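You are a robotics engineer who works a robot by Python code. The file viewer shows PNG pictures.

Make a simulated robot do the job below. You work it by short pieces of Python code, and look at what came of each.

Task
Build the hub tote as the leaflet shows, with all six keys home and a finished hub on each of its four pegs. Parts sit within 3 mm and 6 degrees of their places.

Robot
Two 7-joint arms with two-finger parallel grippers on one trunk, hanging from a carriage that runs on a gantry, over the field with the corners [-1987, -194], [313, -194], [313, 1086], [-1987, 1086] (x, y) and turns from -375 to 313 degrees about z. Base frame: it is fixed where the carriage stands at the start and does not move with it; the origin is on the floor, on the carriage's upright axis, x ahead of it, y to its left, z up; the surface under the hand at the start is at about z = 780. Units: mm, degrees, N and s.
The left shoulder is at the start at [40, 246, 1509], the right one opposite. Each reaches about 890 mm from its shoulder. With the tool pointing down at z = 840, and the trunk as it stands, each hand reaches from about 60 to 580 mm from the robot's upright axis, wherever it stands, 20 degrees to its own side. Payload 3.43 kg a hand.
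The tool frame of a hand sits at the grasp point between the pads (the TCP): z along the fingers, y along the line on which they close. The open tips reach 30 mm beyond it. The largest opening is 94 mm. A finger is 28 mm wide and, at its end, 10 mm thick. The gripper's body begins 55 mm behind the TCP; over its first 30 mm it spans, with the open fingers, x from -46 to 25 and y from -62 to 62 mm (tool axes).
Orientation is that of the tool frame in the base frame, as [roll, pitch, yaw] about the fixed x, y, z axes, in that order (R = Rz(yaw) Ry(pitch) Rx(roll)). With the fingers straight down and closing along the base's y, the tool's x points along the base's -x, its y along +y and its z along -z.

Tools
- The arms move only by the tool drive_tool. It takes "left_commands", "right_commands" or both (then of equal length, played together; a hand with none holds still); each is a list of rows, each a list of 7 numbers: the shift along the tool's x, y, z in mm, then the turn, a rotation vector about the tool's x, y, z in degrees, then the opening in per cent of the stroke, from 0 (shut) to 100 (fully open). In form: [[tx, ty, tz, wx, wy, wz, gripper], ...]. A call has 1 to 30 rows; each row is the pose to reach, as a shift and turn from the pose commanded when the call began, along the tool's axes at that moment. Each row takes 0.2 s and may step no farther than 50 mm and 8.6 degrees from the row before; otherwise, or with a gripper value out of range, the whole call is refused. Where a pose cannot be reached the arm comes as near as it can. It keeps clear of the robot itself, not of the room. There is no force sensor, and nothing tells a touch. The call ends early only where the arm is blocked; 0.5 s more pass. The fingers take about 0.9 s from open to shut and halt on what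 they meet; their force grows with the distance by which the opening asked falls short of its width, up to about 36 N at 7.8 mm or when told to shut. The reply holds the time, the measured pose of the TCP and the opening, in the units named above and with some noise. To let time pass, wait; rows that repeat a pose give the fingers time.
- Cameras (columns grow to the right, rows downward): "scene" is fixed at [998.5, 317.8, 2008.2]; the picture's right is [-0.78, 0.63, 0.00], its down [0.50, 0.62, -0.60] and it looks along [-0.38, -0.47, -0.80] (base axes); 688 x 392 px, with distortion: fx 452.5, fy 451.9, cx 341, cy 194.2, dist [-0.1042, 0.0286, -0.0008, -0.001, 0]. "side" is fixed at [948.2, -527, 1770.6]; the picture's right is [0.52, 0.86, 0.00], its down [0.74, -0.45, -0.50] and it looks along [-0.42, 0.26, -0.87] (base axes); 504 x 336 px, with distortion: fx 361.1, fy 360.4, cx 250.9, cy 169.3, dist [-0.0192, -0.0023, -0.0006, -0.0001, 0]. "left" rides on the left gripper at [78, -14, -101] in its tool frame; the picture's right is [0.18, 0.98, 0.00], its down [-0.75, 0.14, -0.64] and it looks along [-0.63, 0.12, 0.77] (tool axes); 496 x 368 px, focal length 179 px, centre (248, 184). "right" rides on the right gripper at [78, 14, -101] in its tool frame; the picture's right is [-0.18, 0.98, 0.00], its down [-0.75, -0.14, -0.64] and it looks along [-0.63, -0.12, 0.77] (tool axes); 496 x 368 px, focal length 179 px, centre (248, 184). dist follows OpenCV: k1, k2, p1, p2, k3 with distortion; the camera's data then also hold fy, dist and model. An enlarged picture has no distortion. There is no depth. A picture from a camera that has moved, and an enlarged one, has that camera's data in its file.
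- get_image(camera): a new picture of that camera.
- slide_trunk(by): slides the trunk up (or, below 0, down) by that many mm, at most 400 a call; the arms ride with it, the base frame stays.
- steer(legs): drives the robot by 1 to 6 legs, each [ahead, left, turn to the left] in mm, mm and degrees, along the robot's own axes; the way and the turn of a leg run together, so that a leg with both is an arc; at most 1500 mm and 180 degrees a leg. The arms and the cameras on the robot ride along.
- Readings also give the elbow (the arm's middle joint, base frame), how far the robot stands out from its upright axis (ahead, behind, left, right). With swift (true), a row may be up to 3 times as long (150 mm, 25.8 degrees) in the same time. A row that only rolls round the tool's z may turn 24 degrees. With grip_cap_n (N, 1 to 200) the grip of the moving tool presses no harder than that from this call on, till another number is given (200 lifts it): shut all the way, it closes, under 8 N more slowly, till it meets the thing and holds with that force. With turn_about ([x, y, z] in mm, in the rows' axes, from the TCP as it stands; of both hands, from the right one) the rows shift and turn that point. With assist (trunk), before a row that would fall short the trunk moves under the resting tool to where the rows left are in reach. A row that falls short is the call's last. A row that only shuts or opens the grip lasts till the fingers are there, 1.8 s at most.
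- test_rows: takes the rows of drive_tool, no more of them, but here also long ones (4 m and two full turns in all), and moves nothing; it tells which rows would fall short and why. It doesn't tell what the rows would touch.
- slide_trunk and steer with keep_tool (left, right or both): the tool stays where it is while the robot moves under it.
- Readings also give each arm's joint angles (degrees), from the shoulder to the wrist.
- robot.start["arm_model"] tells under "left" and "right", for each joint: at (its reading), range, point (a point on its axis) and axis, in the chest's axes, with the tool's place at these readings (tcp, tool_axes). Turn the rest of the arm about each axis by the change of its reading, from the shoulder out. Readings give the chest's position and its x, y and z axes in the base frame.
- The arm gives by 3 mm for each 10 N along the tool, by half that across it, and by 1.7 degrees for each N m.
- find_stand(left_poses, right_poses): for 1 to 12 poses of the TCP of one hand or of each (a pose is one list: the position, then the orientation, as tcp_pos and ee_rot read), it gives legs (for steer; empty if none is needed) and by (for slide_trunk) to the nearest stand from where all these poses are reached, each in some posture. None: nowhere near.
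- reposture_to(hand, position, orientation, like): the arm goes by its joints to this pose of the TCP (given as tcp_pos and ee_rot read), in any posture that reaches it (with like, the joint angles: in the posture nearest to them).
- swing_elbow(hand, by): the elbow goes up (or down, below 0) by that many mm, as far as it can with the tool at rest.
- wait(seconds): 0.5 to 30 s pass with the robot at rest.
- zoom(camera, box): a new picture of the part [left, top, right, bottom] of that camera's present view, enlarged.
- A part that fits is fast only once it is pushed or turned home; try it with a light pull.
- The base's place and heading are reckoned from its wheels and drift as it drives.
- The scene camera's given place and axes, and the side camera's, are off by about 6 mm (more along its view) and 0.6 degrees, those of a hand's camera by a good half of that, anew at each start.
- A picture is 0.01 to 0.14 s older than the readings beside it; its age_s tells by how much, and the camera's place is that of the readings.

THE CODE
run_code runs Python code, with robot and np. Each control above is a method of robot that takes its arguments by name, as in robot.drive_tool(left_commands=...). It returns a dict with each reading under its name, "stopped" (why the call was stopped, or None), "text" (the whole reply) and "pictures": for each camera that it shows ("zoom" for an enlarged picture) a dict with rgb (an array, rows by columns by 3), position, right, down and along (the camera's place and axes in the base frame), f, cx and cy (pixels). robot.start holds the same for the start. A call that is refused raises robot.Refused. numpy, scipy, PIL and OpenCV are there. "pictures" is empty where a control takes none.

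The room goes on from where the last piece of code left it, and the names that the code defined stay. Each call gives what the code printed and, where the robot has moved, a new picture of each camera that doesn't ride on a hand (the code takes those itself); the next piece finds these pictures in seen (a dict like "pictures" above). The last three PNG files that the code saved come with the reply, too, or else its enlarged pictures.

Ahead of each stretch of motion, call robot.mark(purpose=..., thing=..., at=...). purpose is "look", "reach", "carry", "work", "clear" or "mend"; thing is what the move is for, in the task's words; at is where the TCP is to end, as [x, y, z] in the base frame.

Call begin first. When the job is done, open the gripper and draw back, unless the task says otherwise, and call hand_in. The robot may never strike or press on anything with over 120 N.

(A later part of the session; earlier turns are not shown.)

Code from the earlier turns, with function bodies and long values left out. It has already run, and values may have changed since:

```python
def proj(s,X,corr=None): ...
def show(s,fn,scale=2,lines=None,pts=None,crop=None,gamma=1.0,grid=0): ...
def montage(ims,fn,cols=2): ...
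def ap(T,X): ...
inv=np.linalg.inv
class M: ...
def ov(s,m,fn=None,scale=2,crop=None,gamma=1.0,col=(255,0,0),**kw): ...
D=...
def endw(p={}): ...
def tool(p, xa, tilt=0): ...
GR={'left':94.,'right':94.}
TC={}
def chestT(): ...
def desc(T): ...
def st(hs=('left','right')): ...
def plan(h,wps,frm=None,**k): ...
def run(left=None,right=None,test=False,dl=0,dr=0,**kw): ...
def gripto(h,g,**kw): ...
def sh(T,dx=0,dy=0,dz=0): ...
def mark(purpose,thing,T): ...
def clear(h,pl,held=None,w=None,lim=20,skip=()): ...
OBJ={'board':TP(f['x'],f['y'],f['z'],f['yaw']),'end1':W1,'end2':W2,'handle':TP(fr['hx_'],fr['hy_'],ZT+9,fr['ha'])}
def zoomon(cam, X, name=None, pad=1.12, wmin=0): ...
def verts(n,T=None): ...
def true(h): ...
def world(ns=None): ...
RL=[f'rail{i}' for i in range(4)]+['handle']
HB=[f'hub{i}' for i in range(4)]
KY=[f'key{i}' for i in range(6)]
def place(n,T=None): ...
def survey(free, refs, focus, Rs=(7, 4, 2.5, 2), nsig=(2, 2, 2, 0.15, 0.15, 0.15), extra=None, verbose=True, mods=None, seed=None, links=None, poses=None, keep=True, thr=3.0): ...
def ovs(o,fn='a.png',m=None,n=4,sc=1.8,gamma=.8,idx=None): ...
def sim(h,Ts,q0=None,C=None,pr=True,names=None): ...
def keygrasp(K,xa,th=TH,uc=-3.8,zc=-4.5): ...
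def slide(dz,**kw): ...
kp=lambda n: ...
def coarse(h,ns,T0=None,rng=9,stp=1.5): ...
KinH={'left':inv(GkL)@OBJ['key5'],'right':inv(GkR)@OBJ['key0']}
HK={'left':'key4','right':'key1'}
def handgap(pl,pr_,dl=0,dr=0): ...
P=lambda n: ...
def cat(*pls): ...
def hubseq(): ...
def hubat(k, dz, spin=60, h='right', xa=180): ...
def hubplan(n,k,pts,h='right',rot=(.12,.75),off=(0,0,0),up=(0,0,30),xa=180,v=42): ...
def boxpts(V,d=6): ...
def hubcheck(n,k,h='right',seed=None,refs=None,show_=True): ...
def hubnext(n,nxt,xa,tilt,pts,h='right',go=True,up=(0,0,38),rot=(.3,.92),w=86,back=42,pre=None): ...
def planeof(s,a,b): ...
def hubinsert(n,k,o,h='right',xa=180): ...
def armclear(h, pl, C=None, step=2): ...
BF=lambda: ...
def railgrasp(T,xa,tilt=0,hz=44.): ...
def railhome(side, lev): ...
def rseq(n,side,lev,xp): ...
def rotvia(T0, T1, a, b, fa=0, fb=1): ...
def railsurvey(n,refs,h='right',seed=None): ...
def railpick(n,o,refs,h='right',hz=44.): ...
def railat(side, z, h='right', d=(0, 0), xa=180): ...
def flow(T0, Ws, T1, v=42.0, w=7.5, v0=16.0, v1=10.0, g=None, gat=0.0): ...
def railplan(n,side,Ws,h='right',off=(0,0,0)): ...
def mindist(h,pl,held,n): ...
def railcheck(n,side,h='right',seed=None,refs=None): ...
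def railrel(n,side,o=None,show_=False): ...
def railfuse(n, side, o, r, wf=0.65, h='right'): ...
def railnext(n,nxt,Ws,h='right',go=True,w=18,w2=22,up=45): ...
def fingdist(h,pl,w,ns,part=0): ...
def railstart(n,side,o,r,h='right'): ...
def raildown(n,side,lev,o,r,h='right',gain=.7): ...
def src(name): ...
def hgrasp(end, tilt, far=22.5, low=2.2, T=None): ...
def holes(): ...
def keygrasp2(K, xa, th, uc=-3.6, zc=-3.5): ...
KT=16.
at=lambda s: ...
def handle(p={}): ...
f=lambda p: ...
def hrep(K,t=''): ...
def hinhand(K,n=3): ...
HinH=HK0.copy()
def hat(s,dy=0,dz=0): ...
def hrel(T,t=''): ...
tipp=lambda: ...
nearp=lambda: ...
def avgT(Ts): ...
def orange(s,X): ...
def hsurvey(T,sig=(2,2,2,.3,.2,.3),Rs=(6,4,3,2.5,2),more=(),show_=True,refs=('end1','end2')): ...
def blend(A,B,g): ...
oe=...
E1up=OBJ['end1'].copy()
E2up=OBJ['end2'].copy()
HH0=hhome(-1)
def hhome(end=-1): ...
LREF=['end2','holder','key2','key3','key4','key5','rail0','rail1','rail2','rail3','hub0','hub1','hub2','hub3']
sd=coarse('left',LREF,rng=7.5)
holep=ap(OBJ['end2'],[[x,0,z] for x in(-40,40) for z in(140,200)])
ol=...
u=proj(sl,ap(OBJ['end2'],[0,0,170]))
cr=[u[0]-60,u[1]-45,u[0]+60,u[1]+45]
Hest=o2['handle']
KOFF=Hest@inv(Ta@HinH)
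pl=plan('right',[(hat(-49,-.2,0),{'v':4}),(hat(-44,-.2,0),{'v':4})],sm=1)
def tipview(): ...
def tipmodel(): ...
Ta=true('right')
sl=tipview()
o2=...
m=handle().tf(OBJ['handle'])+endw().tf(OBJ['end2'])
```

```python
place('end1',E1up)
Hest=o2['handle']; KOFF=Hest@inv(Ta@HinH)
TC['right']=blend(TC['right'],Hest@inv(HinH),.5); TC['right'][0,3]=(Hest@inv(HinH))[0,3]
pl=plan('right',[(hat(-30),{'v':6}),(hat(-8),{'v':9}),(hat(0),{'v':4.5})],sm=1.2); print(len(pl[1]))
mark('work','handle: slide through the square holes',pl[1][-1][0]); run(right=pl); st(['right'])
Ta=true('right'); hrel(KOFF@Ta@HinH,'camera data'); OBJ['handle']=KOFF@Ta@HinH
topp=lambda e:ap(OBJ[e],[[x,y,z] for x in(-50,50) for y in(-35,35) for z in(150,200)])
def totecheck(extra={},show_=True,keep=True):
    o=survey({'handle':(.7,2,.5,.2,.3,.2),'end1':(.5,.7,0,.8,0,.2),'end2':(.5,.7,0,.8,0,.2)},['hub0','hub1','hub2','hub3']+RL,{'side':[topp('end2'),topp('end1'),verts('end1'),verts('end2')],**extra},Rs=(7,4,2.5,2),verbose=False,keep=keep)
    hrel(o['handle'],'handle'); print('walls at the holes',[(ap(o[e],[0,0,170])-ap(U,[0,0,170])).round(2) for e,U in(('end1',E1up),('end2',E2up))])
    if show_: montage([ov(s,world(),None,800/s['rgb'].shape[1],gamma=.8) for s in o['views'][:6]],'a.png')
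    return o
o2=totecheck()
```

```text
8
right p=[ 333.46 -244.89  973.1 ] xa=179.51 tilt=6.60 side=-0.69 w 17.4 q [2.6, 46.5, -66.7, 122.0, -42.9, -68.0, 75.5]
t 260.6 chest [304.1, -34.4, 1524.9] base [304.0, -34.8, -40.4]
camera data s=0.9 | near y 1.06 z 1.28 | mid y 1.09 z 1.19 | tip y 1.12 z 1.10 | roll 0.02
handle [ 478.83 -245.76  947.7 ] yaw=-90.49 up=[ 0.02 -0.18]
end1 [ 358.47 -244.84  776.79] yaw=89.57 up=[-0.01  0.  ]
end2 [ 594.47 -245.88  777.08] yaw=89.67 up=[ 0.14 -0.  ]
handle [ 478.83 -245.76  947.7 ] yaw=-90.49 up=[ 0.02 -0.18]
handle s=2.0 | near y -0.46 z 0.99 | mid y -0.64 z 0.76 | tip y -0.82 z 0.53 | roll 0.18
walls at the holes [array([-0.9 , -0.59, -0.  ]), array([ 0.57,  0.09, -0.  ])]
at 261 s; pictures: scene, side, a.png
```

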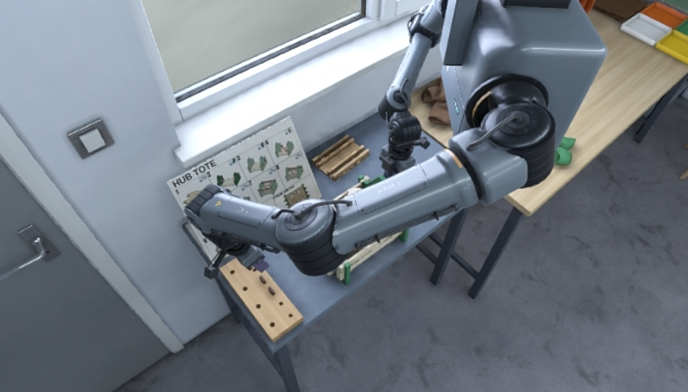

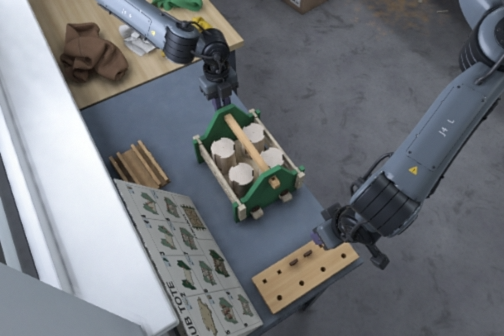

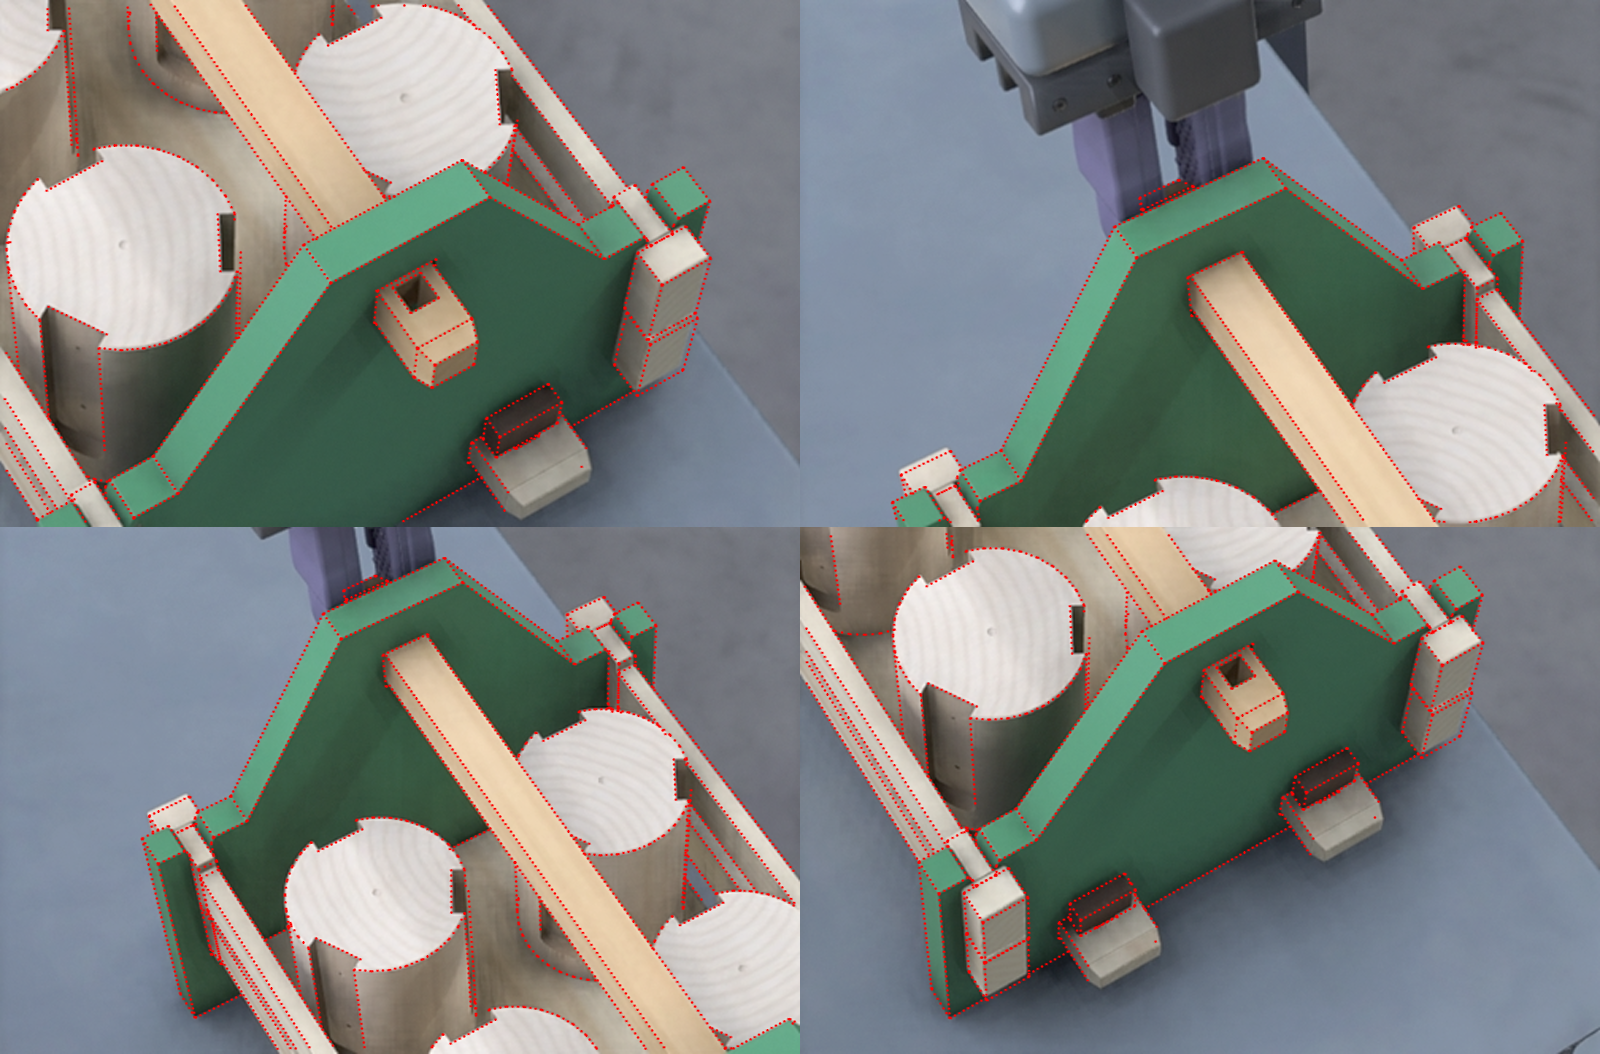

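```python
def keyholes(t=''):
    for e,k in(('end1',-1),('end2',1)):
        c=ap(OBJ['handle'],[0,k*D['hk'],9]); q=ap(inv(OBJ[e]),c); print(t,e,'hole centre from the outer face %.2f, across %.2f, top z %.2f'%(abs(q[1])-7,q[0],c[2]))
keyholes('side')
R1=['end1','key0','key1','rail0','rail1','rail2','rail3']
sd=OBJ['handle']@inv(HinH)
nearh=ap(OBJ['handle'],[[x,y,z] for x in(-25,25) for y in(-152,-110) for z in(-9,30)])
o=survey({'handle':(.5,1.5,.5,.1,.2,.1),'end1':(.3,.5,0,.3,0,.1),'end2':(.3,.5,0,.3,0,.1)},['holder','key0','key1','key2','key3','key4','key5']+RL+HB,{'right':[None,nearh],'left':[None,holep],'side':[topp('end2'),topp('end1'),verts('end1'),verts('end2')]},nsig=(1.5,1.5,1.5,.2,.2,.3),Rs=(5,4,3,2.5,2),seed={'right':sd,'left':ol['left']},verbose=False)
keyholes('all'); hrel(OBJ['handle']); hrep(inv(o['right'])@OBJ['handle']); ovs(o,gamma=.7)
```

```text
side end1 hole centre from the outer face 1.65, across 0.09, top z 956.74
side end2 hole centre from the outer face 5.96, across -0.94, top z 956.66
handle [ 478.24 -245.41  946.62] yaw=-90.47 up=[ 0.07 -0.12]
end1 [ 358.33 -244.81  776.79] yaw=89.53 up=[ 0.04 -0.  ]
end2 [ 594.47 -245.87  777.08] yaw=89.67 up=[ 0.15 -0.  ]
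handle [ 478.24 -245.41  946.62] yaw=-90.47 up=[ 0.07 -0.12]
right seen p=[ 334.85 -244.07  970.44] xa=179.50 tilt=6.51 side=-0.52 minus commanded [ 2.09 -0.11 -1.18] [-0.68 -0.44  0.06]
left seen p=[ 808.46 -242.58 1026.8 ] xa=0.14 tilt=15.81 side=0.21 minus commanded [1.12 1.06 1.61] [-0.21 -0.19  0.14]
all end1 hole centre from the outer face 2.24, across 0.36, top z 955.78
all end2 hole centre from the outer face 5.38, across -0.54, top z 955.46
 s=1.4 | near y -0.17 z 0.05 | mid y -0.29 z -0.32 | tip y -0.42 z -0.69 | roll 0.12
 near tip in hand [ 9.24  0.05 22.74] axis deg (pitch,yaw) 6.58 0.04 roll -0.65 far tip [-288.78    0.24   57.13]
at 261 s; pictures: a.png
```

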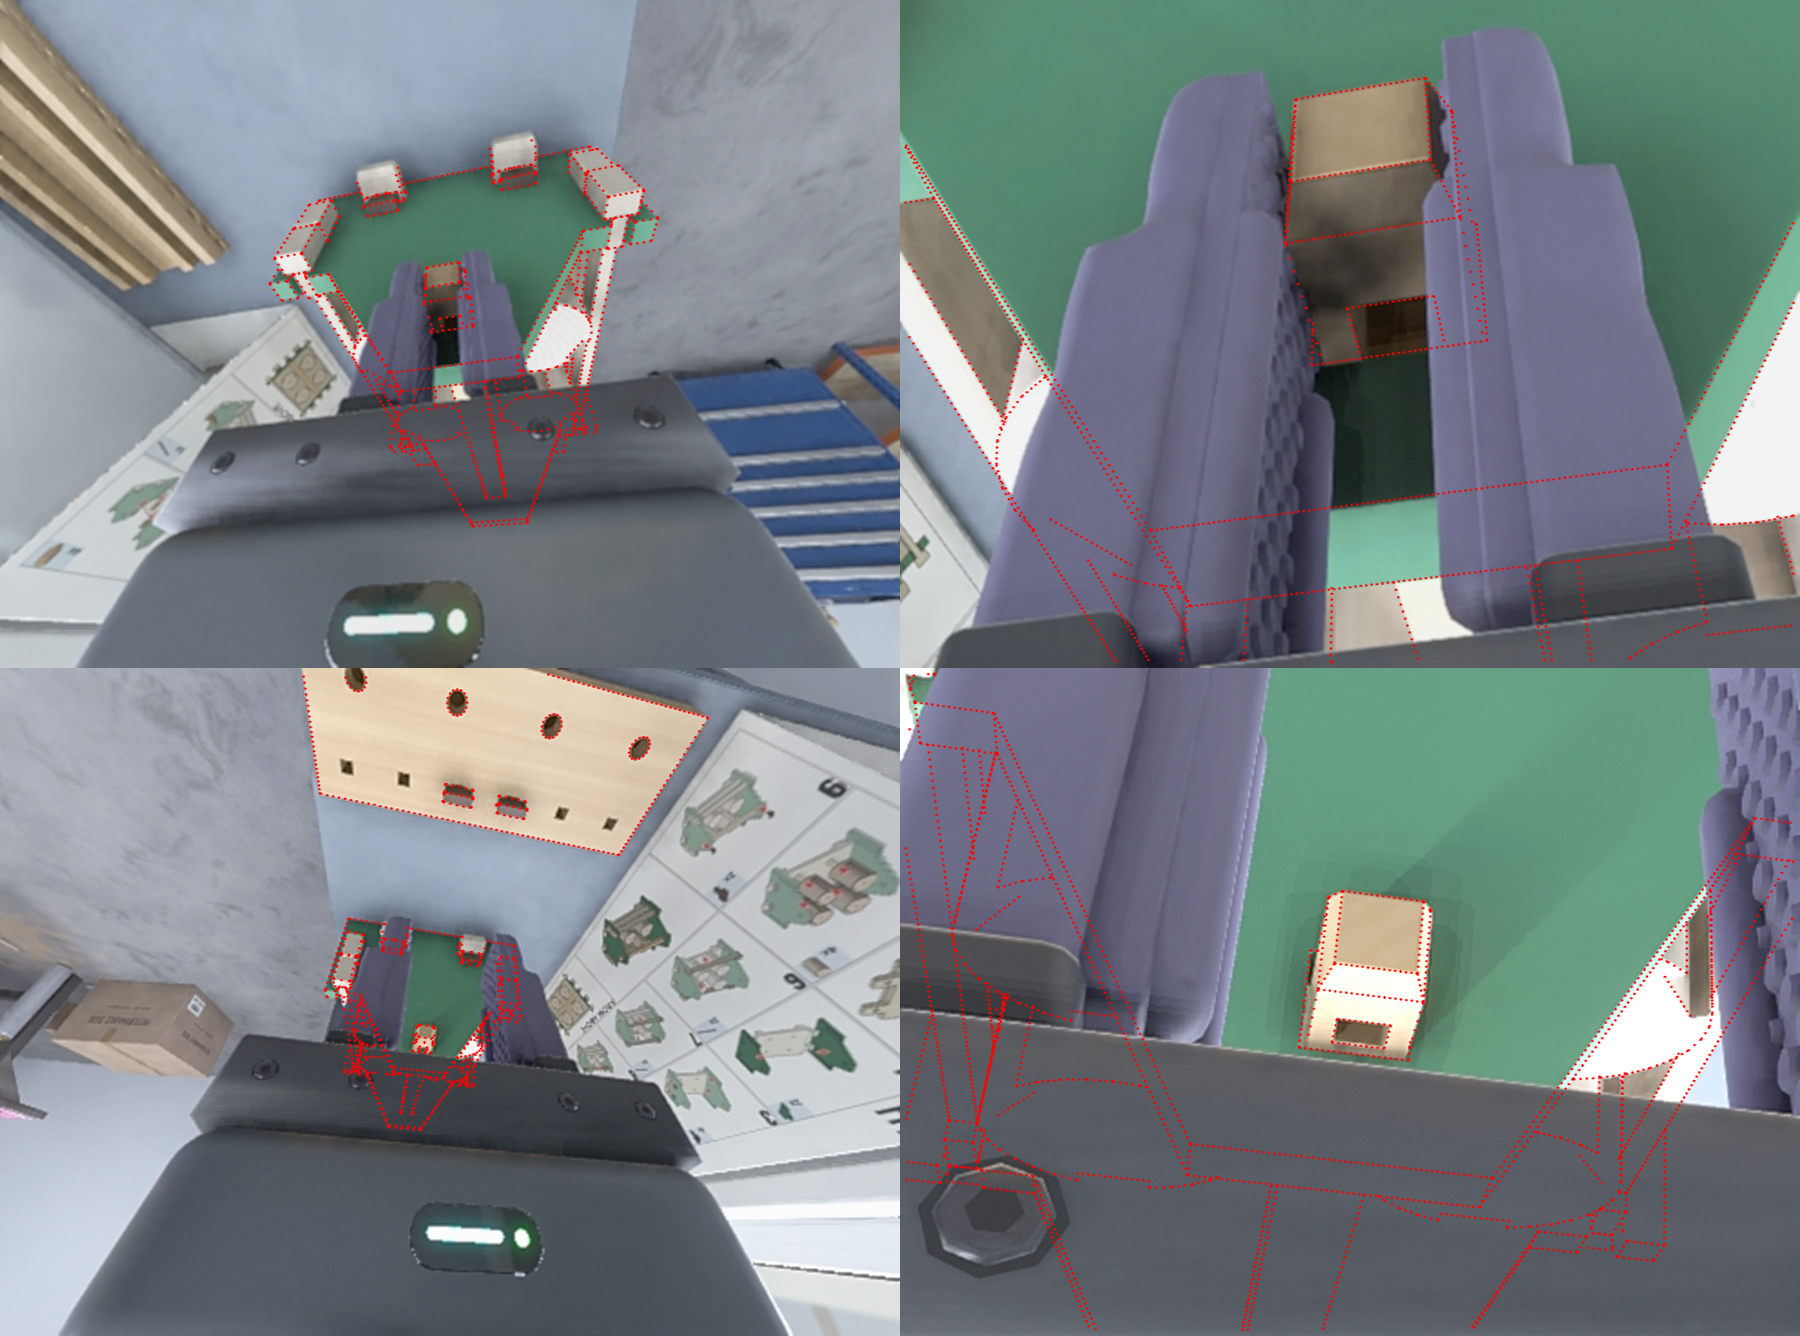

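```python
TC['right']=o['right']; T1=sh(TC['right'],-1.9,0,-.3)
pl=plan('right',[(T1,{'v':2})],sm=1); print(len(pl[1]))
mark('work','handle: centre it between the walls',T1); run(right=pl); st(['right'])
def handlefit(seedr,seedl,Rs=(5,4,3,2.5,2)):
    nearh=ap(OBJ['handle'],[[x,y,z] for x in(-25,25) for y in(-152,-110) for z in(-9,30)])
    o=survey({'handle':(.5,1.5,.5,.1,.2,.1),'end1':(.3,.5,0,.4,0,.1),'end2':(.3,.5,0,.4,0,.1)},['holder','key0','key1','key2','key3','key4','key5']+RL+HB,{'right':[None,nearh],'left':[None,holep],'side':[topp('end2'),topp('end1'),verts('end1'),verts('end2')]},nsig=(1.5,1.5,1.5,.2,.2,.3),Rs=Rs,seed={'right':seedr,'left':seedl},verbose=False)
    keyholes('all'); hrel(OBJ['handle']); return o
OBJ['handle']=sh(OBJ['handle'],-1.5,0,0)
o=handlefit(sh(T1,.4,0,0),o['left']); ovs(o,gamma=.7,idx=[1,3,4,5])
```

```text
2
right p=[ 330.56 -243.49  974.7 ] xa=179.51 tilt=6.60 side=-0.69 w 17.4 q [2.6, 46.9, -67.2, 122.3, -42.1, -67.9, 75.2]
t 261.2 chest [304.1, -34.4, 1524.8] base [304.0, -34.8, -40.4]
handle [ 476.32 -245.27  946.37] yaw=-90.48 up=[ 0.02 -0.05]
end1 [ 358.3  -244.75  776.79] yaw=89.52 up=[-0.28  0.  ]
end2 [ 594.44 -245.84  777.08] yaw=89.65 up=[-0.4  0. ]
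handle [ 476.32 -245.27  946.37] yaw=-90.48 up=[ 0.02 -0.05]
right seen p=[ 332.63 -243.84  970.37] xa=179.50 tilt=6.73 side=-0.68 minus commanded [-0.32  0.23  0.22] [-0.16 -0.22  0.01]
left seen p=[ 808.62 -242.34 1026.7 ] xa=0.15 tilt=15.85 side=0.27 minus commanded [1.28 1.29 1.51] [-0.28 -0.15  0.15]
all end1 hole centre from the outer face 3.17, across 0.46, top z 955.42
all end2 hole centre from the outer face 5.18, across -0.45, top z 955.32
 s=-0.5 | near y -0.02 z -0.33 | mid y -0.17 z -0.57 | tip y -0.31 z -0.81 | roll 0.05
at 261 s; pictures: scene, side, a.png
```

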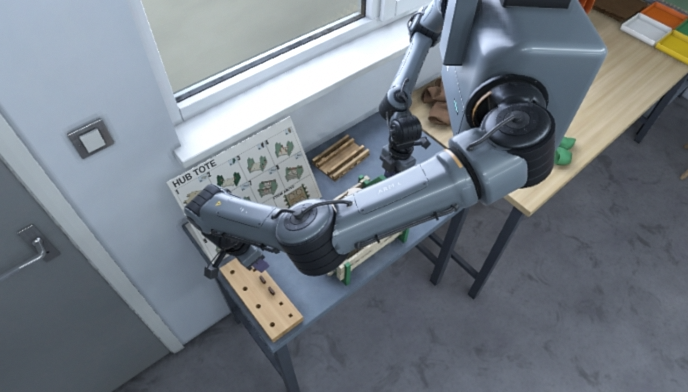

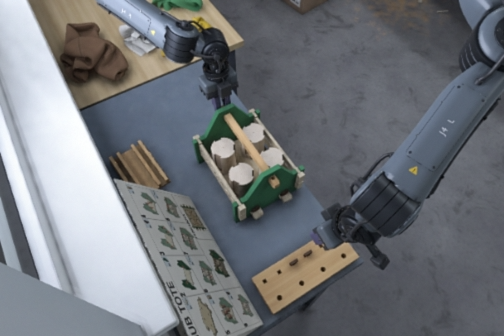

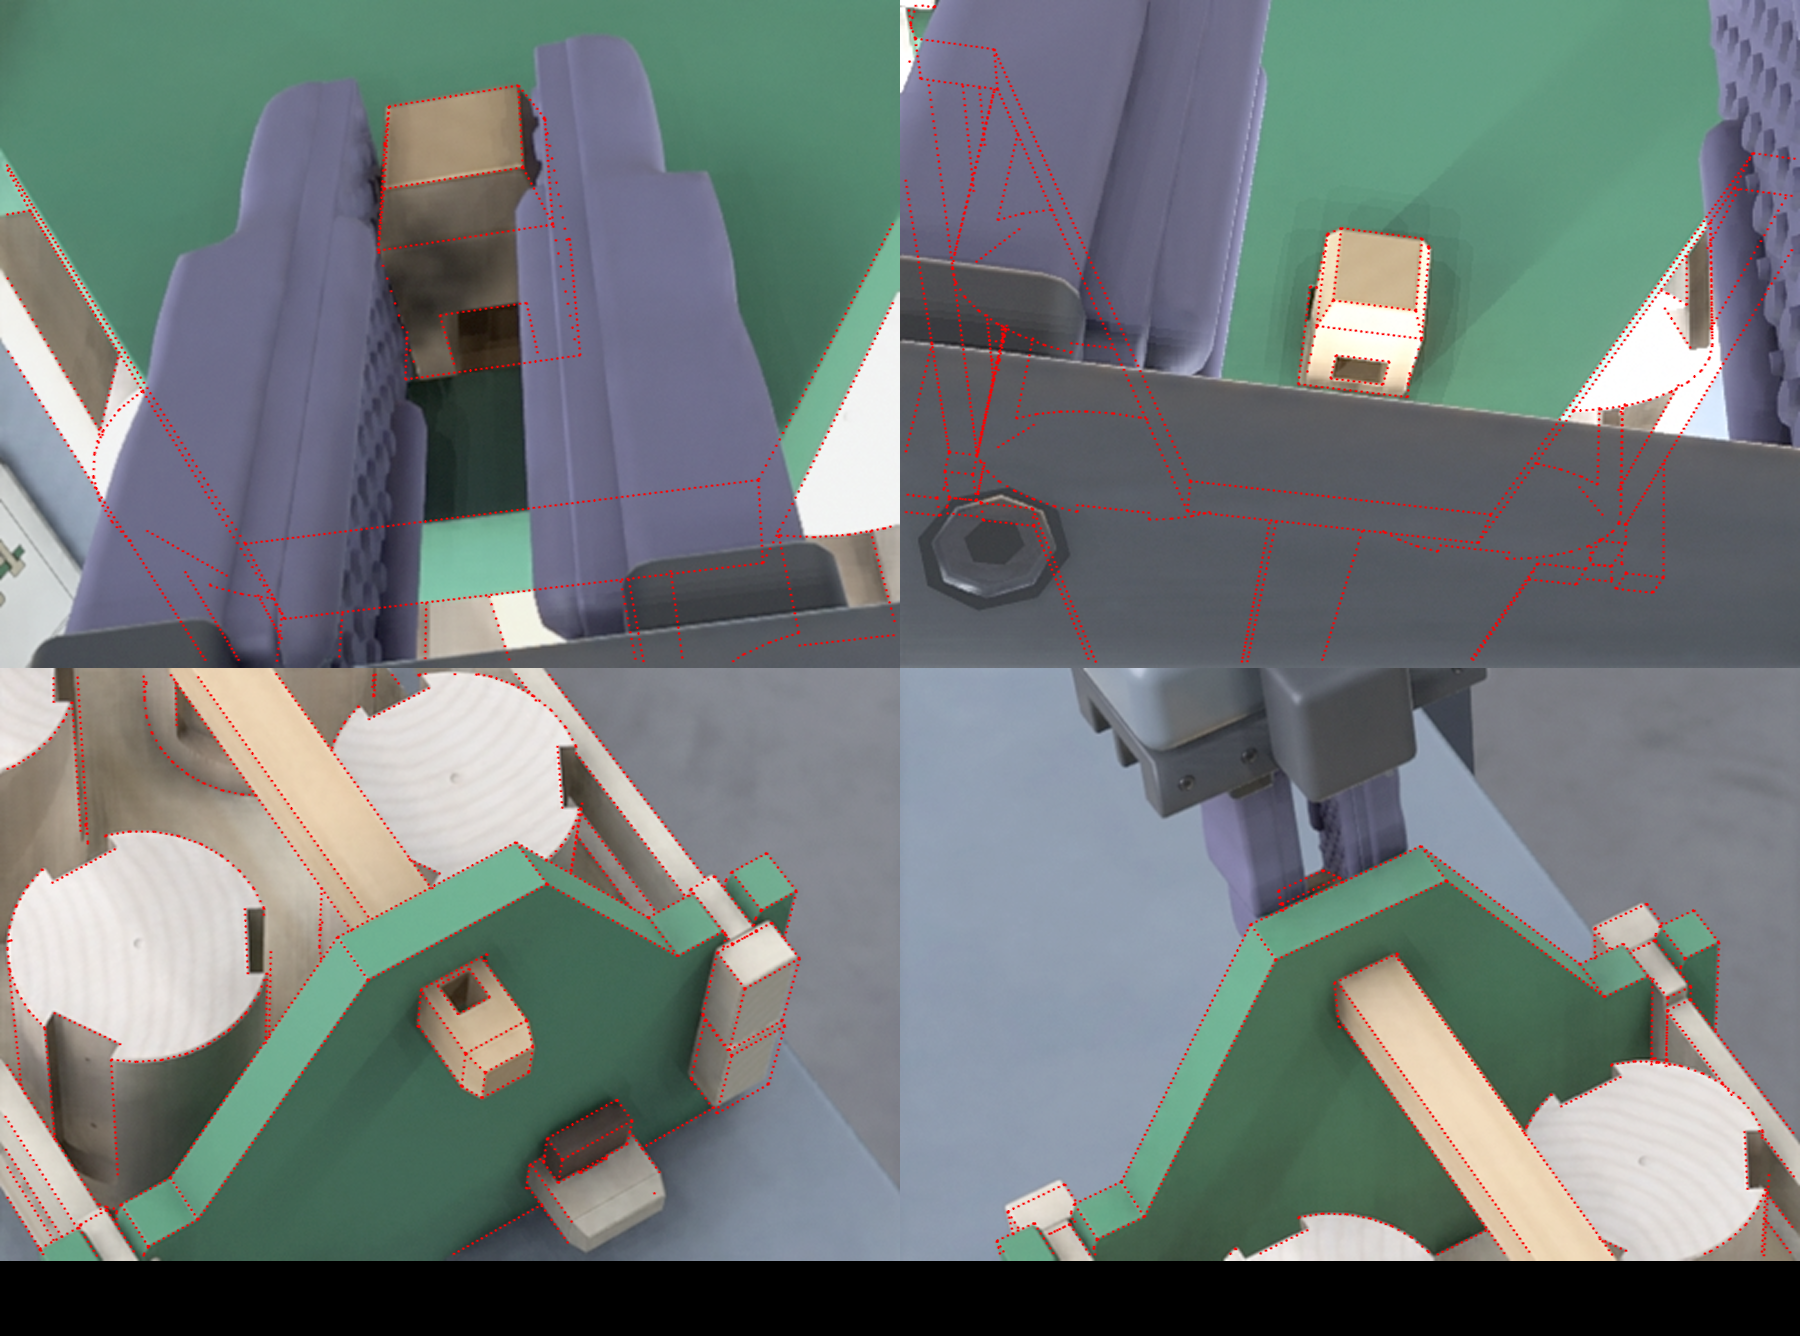

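```python
TC['right']=o['right']; TC['left']=o['left']; T0=TC['right']
G2=keygrasp(OBJ['key2'],180,KT,-3.6,-3.5); G3=keygrasp(OBJ['key3'],0,KT,-3.6,-3.5); print(desc(G2),desc(G3))
W=tool([728,-388,1030],180,KT); g0=GR['right']; GR['right']=35
plr=plan('right',flow(T0,[(T0[0,3]-7,T0[1,3],T0[2,3]+26,179.5,7),(330,-262,1026,179.6,8),(390,-320,1040,180,10),(560,-376,1038,180,14)],W,v=46,v0=14,v1=14),sm=1.2)
clear('right',plr,lim=30); armclear('right',plr); run(right=plr,test=True); GR['right']=g0
print(min(handgap((TC['left'],[(TC['left'],36)]),plr)))
q,_,_=sim('right',[t for t,g in plr[1][2::3]]+[W])
Cl=sh(chestT(),0,0,-130); Wl=sh(W,0,0,-130)
clear('right',(W,[(sh(W,0,0,-65),35),(Wl,35)]),lim=70); armclear('right',(Wl,[(Wl,35)]),C=Cl)
sim('right',[sh(G2,-5,-30,45),sh(G2,0,0,27),G2,sh(G2,0,0,50),Wl],q0=q,C=Cl)
L1=tool([740,-135,892],0,KT); sim('left',[sh(G3,0,0,27),G3,sh(G3,0,0,50),L1],C=Cl);
```

```text
p=[ 771.42 -289.65  840.19] xa=180.00 tilt=16.00 side=-0.00 p=[ 807.34 -243.63  840.19] xa=0.00 tilt=16.00 side=-0.00
right 15 rows; near: {'finger-end1': (2.8, 0), 'finger-handle': (7.0, 1)}
forearm surface to {} end q [ 39.   4. -43.  61. -59. -56.  57.]
test 15 rows: every row is in reach
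80
   0 [ -1  45 -51 130 -73 -67  96] minqual 10 self 106 elbow [  39 -426 1269] 
   1 [ 17  40 -50 119 -82 -54  99] minqual 2 self 176 elbow [ 120 -462 1267] 
   2 [ 29  27 -51  98 -78 -52  88] minqual 2 self 149 elbow [ 219 -457 1262] 
   3 [ 40  13 -53  73 -67 -50  74] minqual 7 self 120 elbow [ 316 -437 1281] 
   4 [ 45   7 -55  60 -61 -47  68] minqual 19 self 107 elbow [ 359 -421 1299] 
   5 [ 45   7 -55  60 -61 -47  68] minqual 23 self 107 elbow [ 359 -421 1299] 
right 2 rows; near: {'finger-leaflet': (65.8, 1), 'body-end2': (60.4, 1)}
forearm surface to {'end2': (88, 0)} end q [ 38.   3. -41.  61. -58. -58.  54.]
   0 [ 46  -3 -59  50 -53 -48  66] minqual 17 self 85 elbow [ 399 -375 1173] 
   1 [ 45  -7 -62  47 -49 -47  64] minqual 13 self 76 elbow [ 407 -355 1171] 
   2 [ 45  -9 -64  40 -44 -44  60] minqual 10 self 71 elbow [ 411 -343 1171] 
   3 [ 45  -6 -60  51 -53 -50  68] minqual 10 self 79 elbow [ 405 -361 1172] 
   4 [ 45   7 -55  60 -61 -47  68] minqual 14 self 107 elbow [ 359 -421 1168] 
   0 [  68   17 -104   49  -66   12  -16] minqual 17 self 137 elbow [ 773  -16 1265] 
   1 [  66   13 -106   41  -64   15  -19] minqual 19 self 128 elbow [ 757  -31 1249] 
   2 [  70   20 -102   54  -68   11  -14] minqual 16 self 142 elbow [ 784   -6 1277] 
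   3 [ 65  41 -99  91 -65  -2  -3] minqual 16 self 179 elbow [ 813  120 1276]
at 261 s; pictures: scene, side
```

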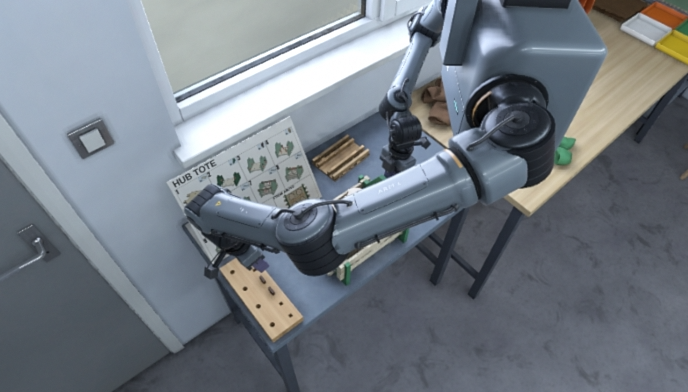

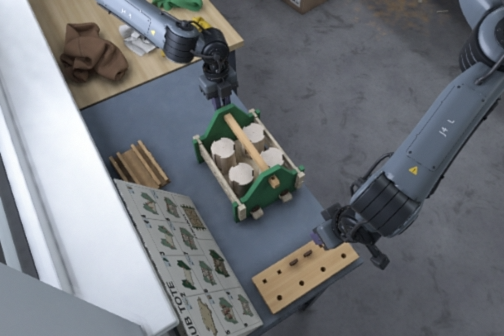

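```python
KR=10.; DZ=-148.
G2=keygrasp(OBJ['key2'],180,KR,-3.6,-3.5); print(desc(G2))
W=tool([730,-388,1045],180,KR); GR['right']=35
plr=plan('right',flow(T0,[(T0[0,3]-7,T0[1,3],T0[2,3]+26,179.5,7),(330,-262,1026,179.6,9),(390,-320,1040,180,10),(560,-376,1044,180,10)],W,v=46,v0=14,v1=14),sm=1.2)
clear('right',plr,lim=30); armclear('right',plr); run(right=plr,test=True); GR['right']=g0
print(min(handgap((TC['left'],[(TC['left'],36)]),plr)))
q,_,_=sim('right',[t for t,g in plr[1][2::3]]+[W],pr=False); print(q.round())
Cl=sh(chestT(),0,0,DZ); Wl=sh(W,0,0,DZ)
clear('right',(W,[(sh(W,0,0,DZ/2),35),(Wl,35)]),lim=70); armclear('right',(Wl,[(Wl,35)]),C=Cl)
Ts=[sh(G2,-5,-30,45),sh(G2,0,0,27),G2,sh(G2,0,0,50),Wl]; sim('right',Ts,q0=q,C=Cl)
clear('right',(Wl,[(t,35) for t in Ts]),lim=45); armclear('right',(Wl,[(t,35) for t in Ts]),C=Cl)
clear('left',(TC['left'],[(sh(TC['left'],0,0,DZ),36)]),lim=45)
sim('left',[sh(G3,0,0,27),G3,sh(G3,0,0,50),L1],C=Cl);
```

```text
p=[ 774.16 -289.65  842.3 ] xa=180.00 tilt=10.00 side=-0.00
right 15 rows; near: {'finger-end1': (2.8, 0), 'finger-handle': (7.0, 1)}
forearm surface to {} end q [ 47.   1. -47.  52. -69. -54.  67.]
test 15 rows: every row is in reach
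76
[ 54.   3. -64.  52. -69. -40.  79.]
right 2 rows; near: {'finger-leaflet': (64.6, 1), 'body-end2': (65.3, 1)}
forearm surface to {'end2': (89, 0)} end q [ 45.   0. -44.  52. -69. -57.  65.]
   0 [ 55  -8 -66  40 -64 -41  77] minqual 14 self 80 elbow [ 438 -368 1199] 
   1 [ 54 -12 -68  36 -60 -41  75] minqual 10 self 70 elbow [ 446 -344 1196] 
   2 [ 53 -15 -70  28 -54 -38  70] minqual 6 self 63 elbow [ 450 -328 1194] 
   3 [ 55 -11 -66  40 -64 -43  79] minqual 6 self 74 elbow [ 444 -354 1199] 
   4 [ 54   3 -64  52 -69 -40  79] minqual 12 self 104 elbow [ 396 -424 1190] 
right 5 rows; near: {'body-end2': (31.6, 4), 'finger-key2': (5.7, 2), 'finger-key3': (6.7, 2), 'body-handle': (22.9, 2), 'finger-holder': (7.8, 2), 'finger-table': (32.9, 2)}
forearm surface to {'end2': (28, 2), 'end1': (94, 2)} end q [ 47.   1. -47.  52. -69. -54.  67.]
left 1 rows; near: {'finger-key2': (27.7, 0), 'finger-key3': (27.5, 0)}
   0 [  70   19 -103   53  -67   11  -15] minqual 16 self 141 elbow [ 782   -8 1257] 
   1 [  68   16 -104   47  -65   13  -17] minqual 17 self 134 elbow [ 768  -21 1242] 
   2 [  72   21 -101   58  -69   11  -13] minqual 14 self 146 elbow [ 790    1 1269] 
   3 [ 67  42 -99  93 -67  -2  -1] minqual 14 self 181 elbow [ 816  124 1267]
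at 261 s; pictures: scene, side
```

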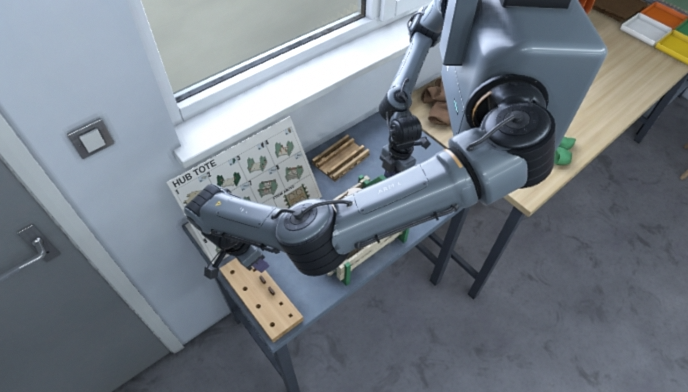

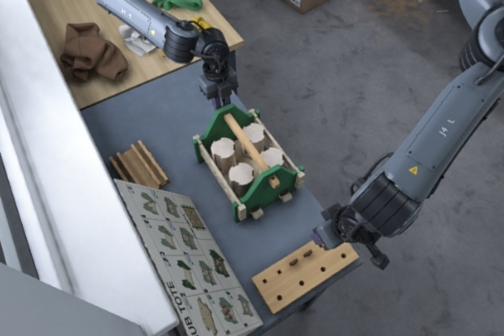

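```python
mark('clear','handle',T0); gripto('right',35)
mark('reach','key',W); run(right=plr); st(['right'])
mark('reach','key',sh(TC['left'],0,0,DZ)); slide(DZ); st()
KREF=['holder','end2','key4','key5','key2']+RL
sd=coarse('left',KREF+['key3'],rng=6)
o=survey({'key3':(.6,.6,0,0,0,1.5)},KREF,{'left':[None,kp('key3')]},nsig=(1.5,1.5,1.5,.2,.2,.3),Rs=(4,3,2.5,2),seed={'left':sd},verbose=False)
ovs(o,gamma=.7)
```

```text
right p=[ 728.04 -389.22 1048.7 ] xa=179.64 tilt=9.70 side=-0.29 w 35.4 q [61.2, 4.4, -78.6, 53.9, -67.8, -28.3, 88.4]
t 265.6 chest [304.1, -34.5, 1525.0] base [304.0, -34.8, -40.4]
left p=[ 808.26 -240.83  883.  ] xa=0.38 tilt=15.90 side=0.28 w 36.2 q [71.7, 21.5, -103.3, 57.9, -67.1, 11.4, -12.0]
right p=[ 727.94 -389.02  900.4 ] xa=179.56 tilt=9.70 side=-0.19 w 35.4 q [61.8, 4.5, -79.8, 54.1, -67.5, -27.4, 89.2]
t 268.0 chest [305.3, -35.5, 1376.9] base [304.1, -34.8, -40.4]
left coarse (np.float64(13.94171181746397), array([1.5, 0. , 1.5]))
key3 [ 789.52 -243.49  818.64] yaw=0.06 up=[0. 0.]
left seen p=[ 809.53 -242.44  878.71] xa=0.21 tilt=15.96 side=0.23 minus commanded [ 0.9  -0.1   0.01] [0.04 0.12 0.05]
at 268 s; pictures: scene, side, a.png
```

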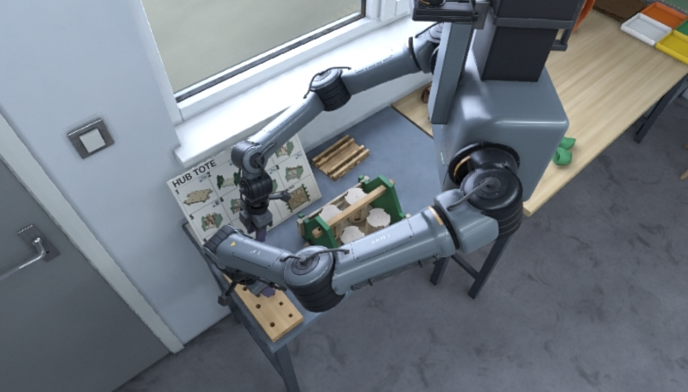

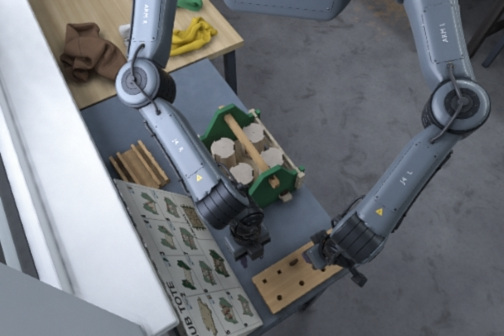

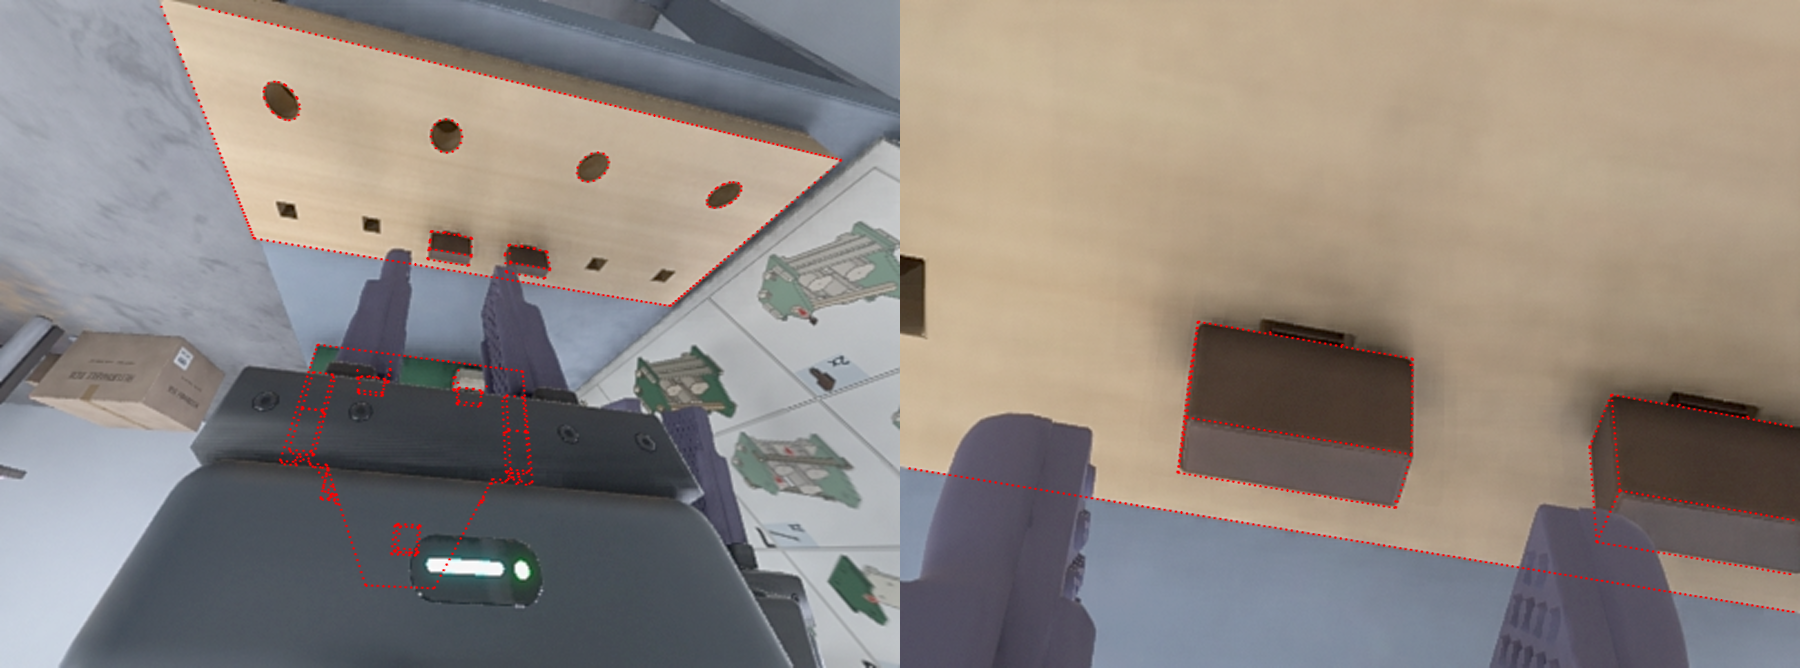

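```python
TC['left']=o['left']; G3=keygrasp(OBJ['key3'],0,KT,-3.6,-4.3)
pl=plan('left',[(sh(G3,0,0,16),{'v':14}),(G3,{'v':9})],sm=1.5); clear('left',pl,lim=10)
mark('reach','key',G3); run(left=pl); st(['left'])
o=survey({},KREF+['key3'],{'left':[None,kp('key3')]},nsig=(1.5,1.5,1.5,.2,.2,.3),Rs=(4,3,2.5,2),seed={'left':G3},verbose=False)
print('far corner from key top centre',ap(o['left'],[-13.75,0,30])-P('key3'),'low corner above holder',ap(o['left'],[13.75,0,30])[2]-802.7)
ovs(o,gamma=.7)
```

```text
left 5 rows; near: {'finger-key2': (6.4, 4), 'finger-key3': (6.2, 4), 'finger-holder': (4.2, 4)}
left p=[ 802.56 -241.23  840.8 ] xa=0.17 tilt=16.30 side=-0.09 w 36.2 q [68.0, 16.9, -105.6, 48.8, -64.2, 13.6, -15.4]
t 269.5 chest [305.1, -35.5, 1376.9] base [304.0, -34.8, -40.4]
left seen p=[ 805.31 -242.94  838.23] xa=0.17 tilt=16.35 side=-0.10 minus commanded [-2.1   0.55 -1.16] [0.1  0.35 0.17]
far corner from key top centre [-5.85  0.53 -5.33] low corner above holder 2.8704404195866573
at 269 s; pictures: scene, side, a.png
```

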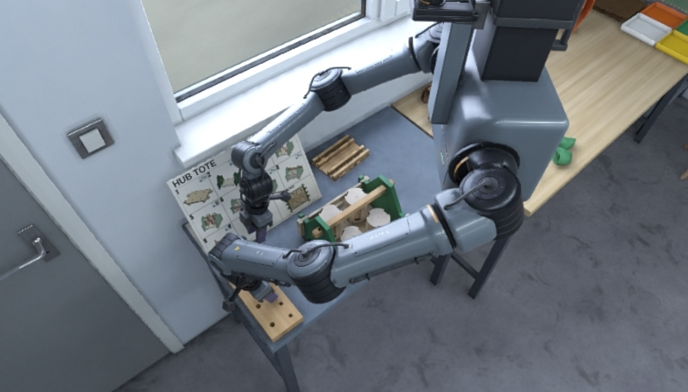

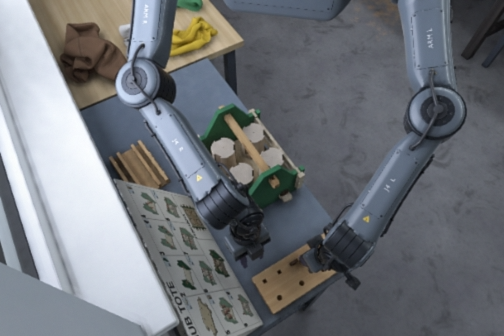

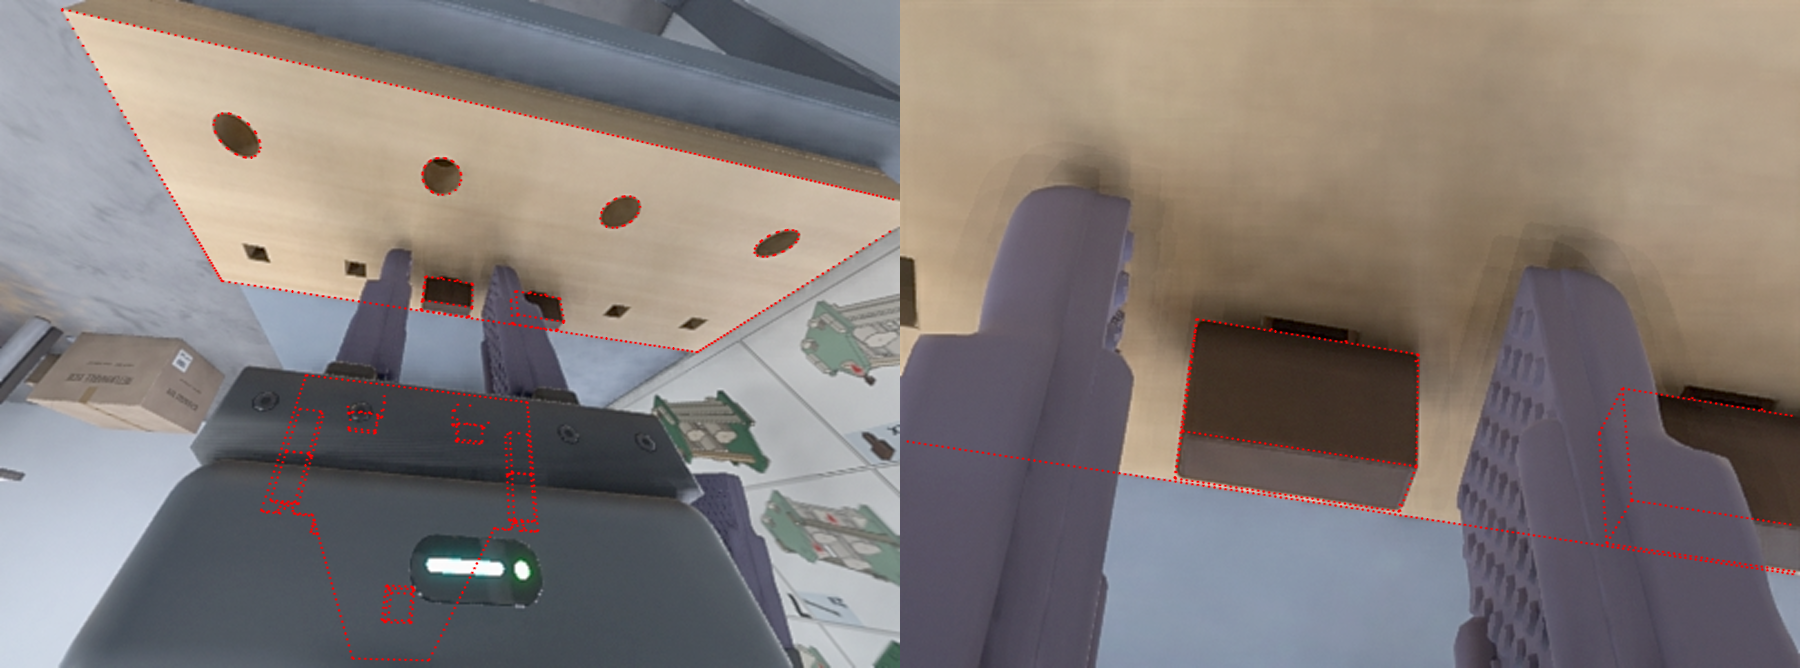

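```python
TC['left']=o['left']; T1=sh(TC['left'],2.4,-.3,.4)
pl=(TC['left'],[(T1,36),(T1,0)]); mark('reach','key',T1); run(left=pl); st(['left'])
o=survey({'key3':(.6,.6,.3,1.5,1.5,1.5)},KREF,{'left':[None,kp('key3')]},nsig=(1.5,1.5,1.5,.2,.2,.3),Rs=(4,3,2.5,2),seed={'left':T1},verbose=False)
print('far corner from key top centre',ap(o['left'],[-13.75,0,30])-P('key3'),'low corner above holder',ap(o['left'],[13.75,0,30])[2]-802.7)
KinH['left']=inv(o['left'])@OBJ['key3']; print(KinH['left'][:3,3],HK)
ovs(o,gamma=.7)
```

```text
left p=[ 807.56 -242.33  842.7 ] xa=0.17 tilt=16.30 side=-0.09 w 22.6 q [68.2, 16.5, -105.8, 47.7, -64.4, 14.2, -16.0]
t 270.3 chest [305.1, -35.5, 1376.9] base [304.0, -34.8, -40.4]
key3 [ 789.03 -243.31  818.57] yaw=0.23 up=[-0.94 -0.35]
left seen p=[ 809.21 -243.28  839.2 ] xa=0.19 tilt=16.40 side=-0.08 minus commanded [ 1.5  -0.04  0.57] [-0.02  0.05  0.02]
far corner from key top centre [-1.48 -0.   -4.26] low corner above holder 3.840748204758256
[-13.53  -0.    25.49] {'left': 'key4', 'right': 'key1'}
at 270 s; pictures: scene, side, a.png
```

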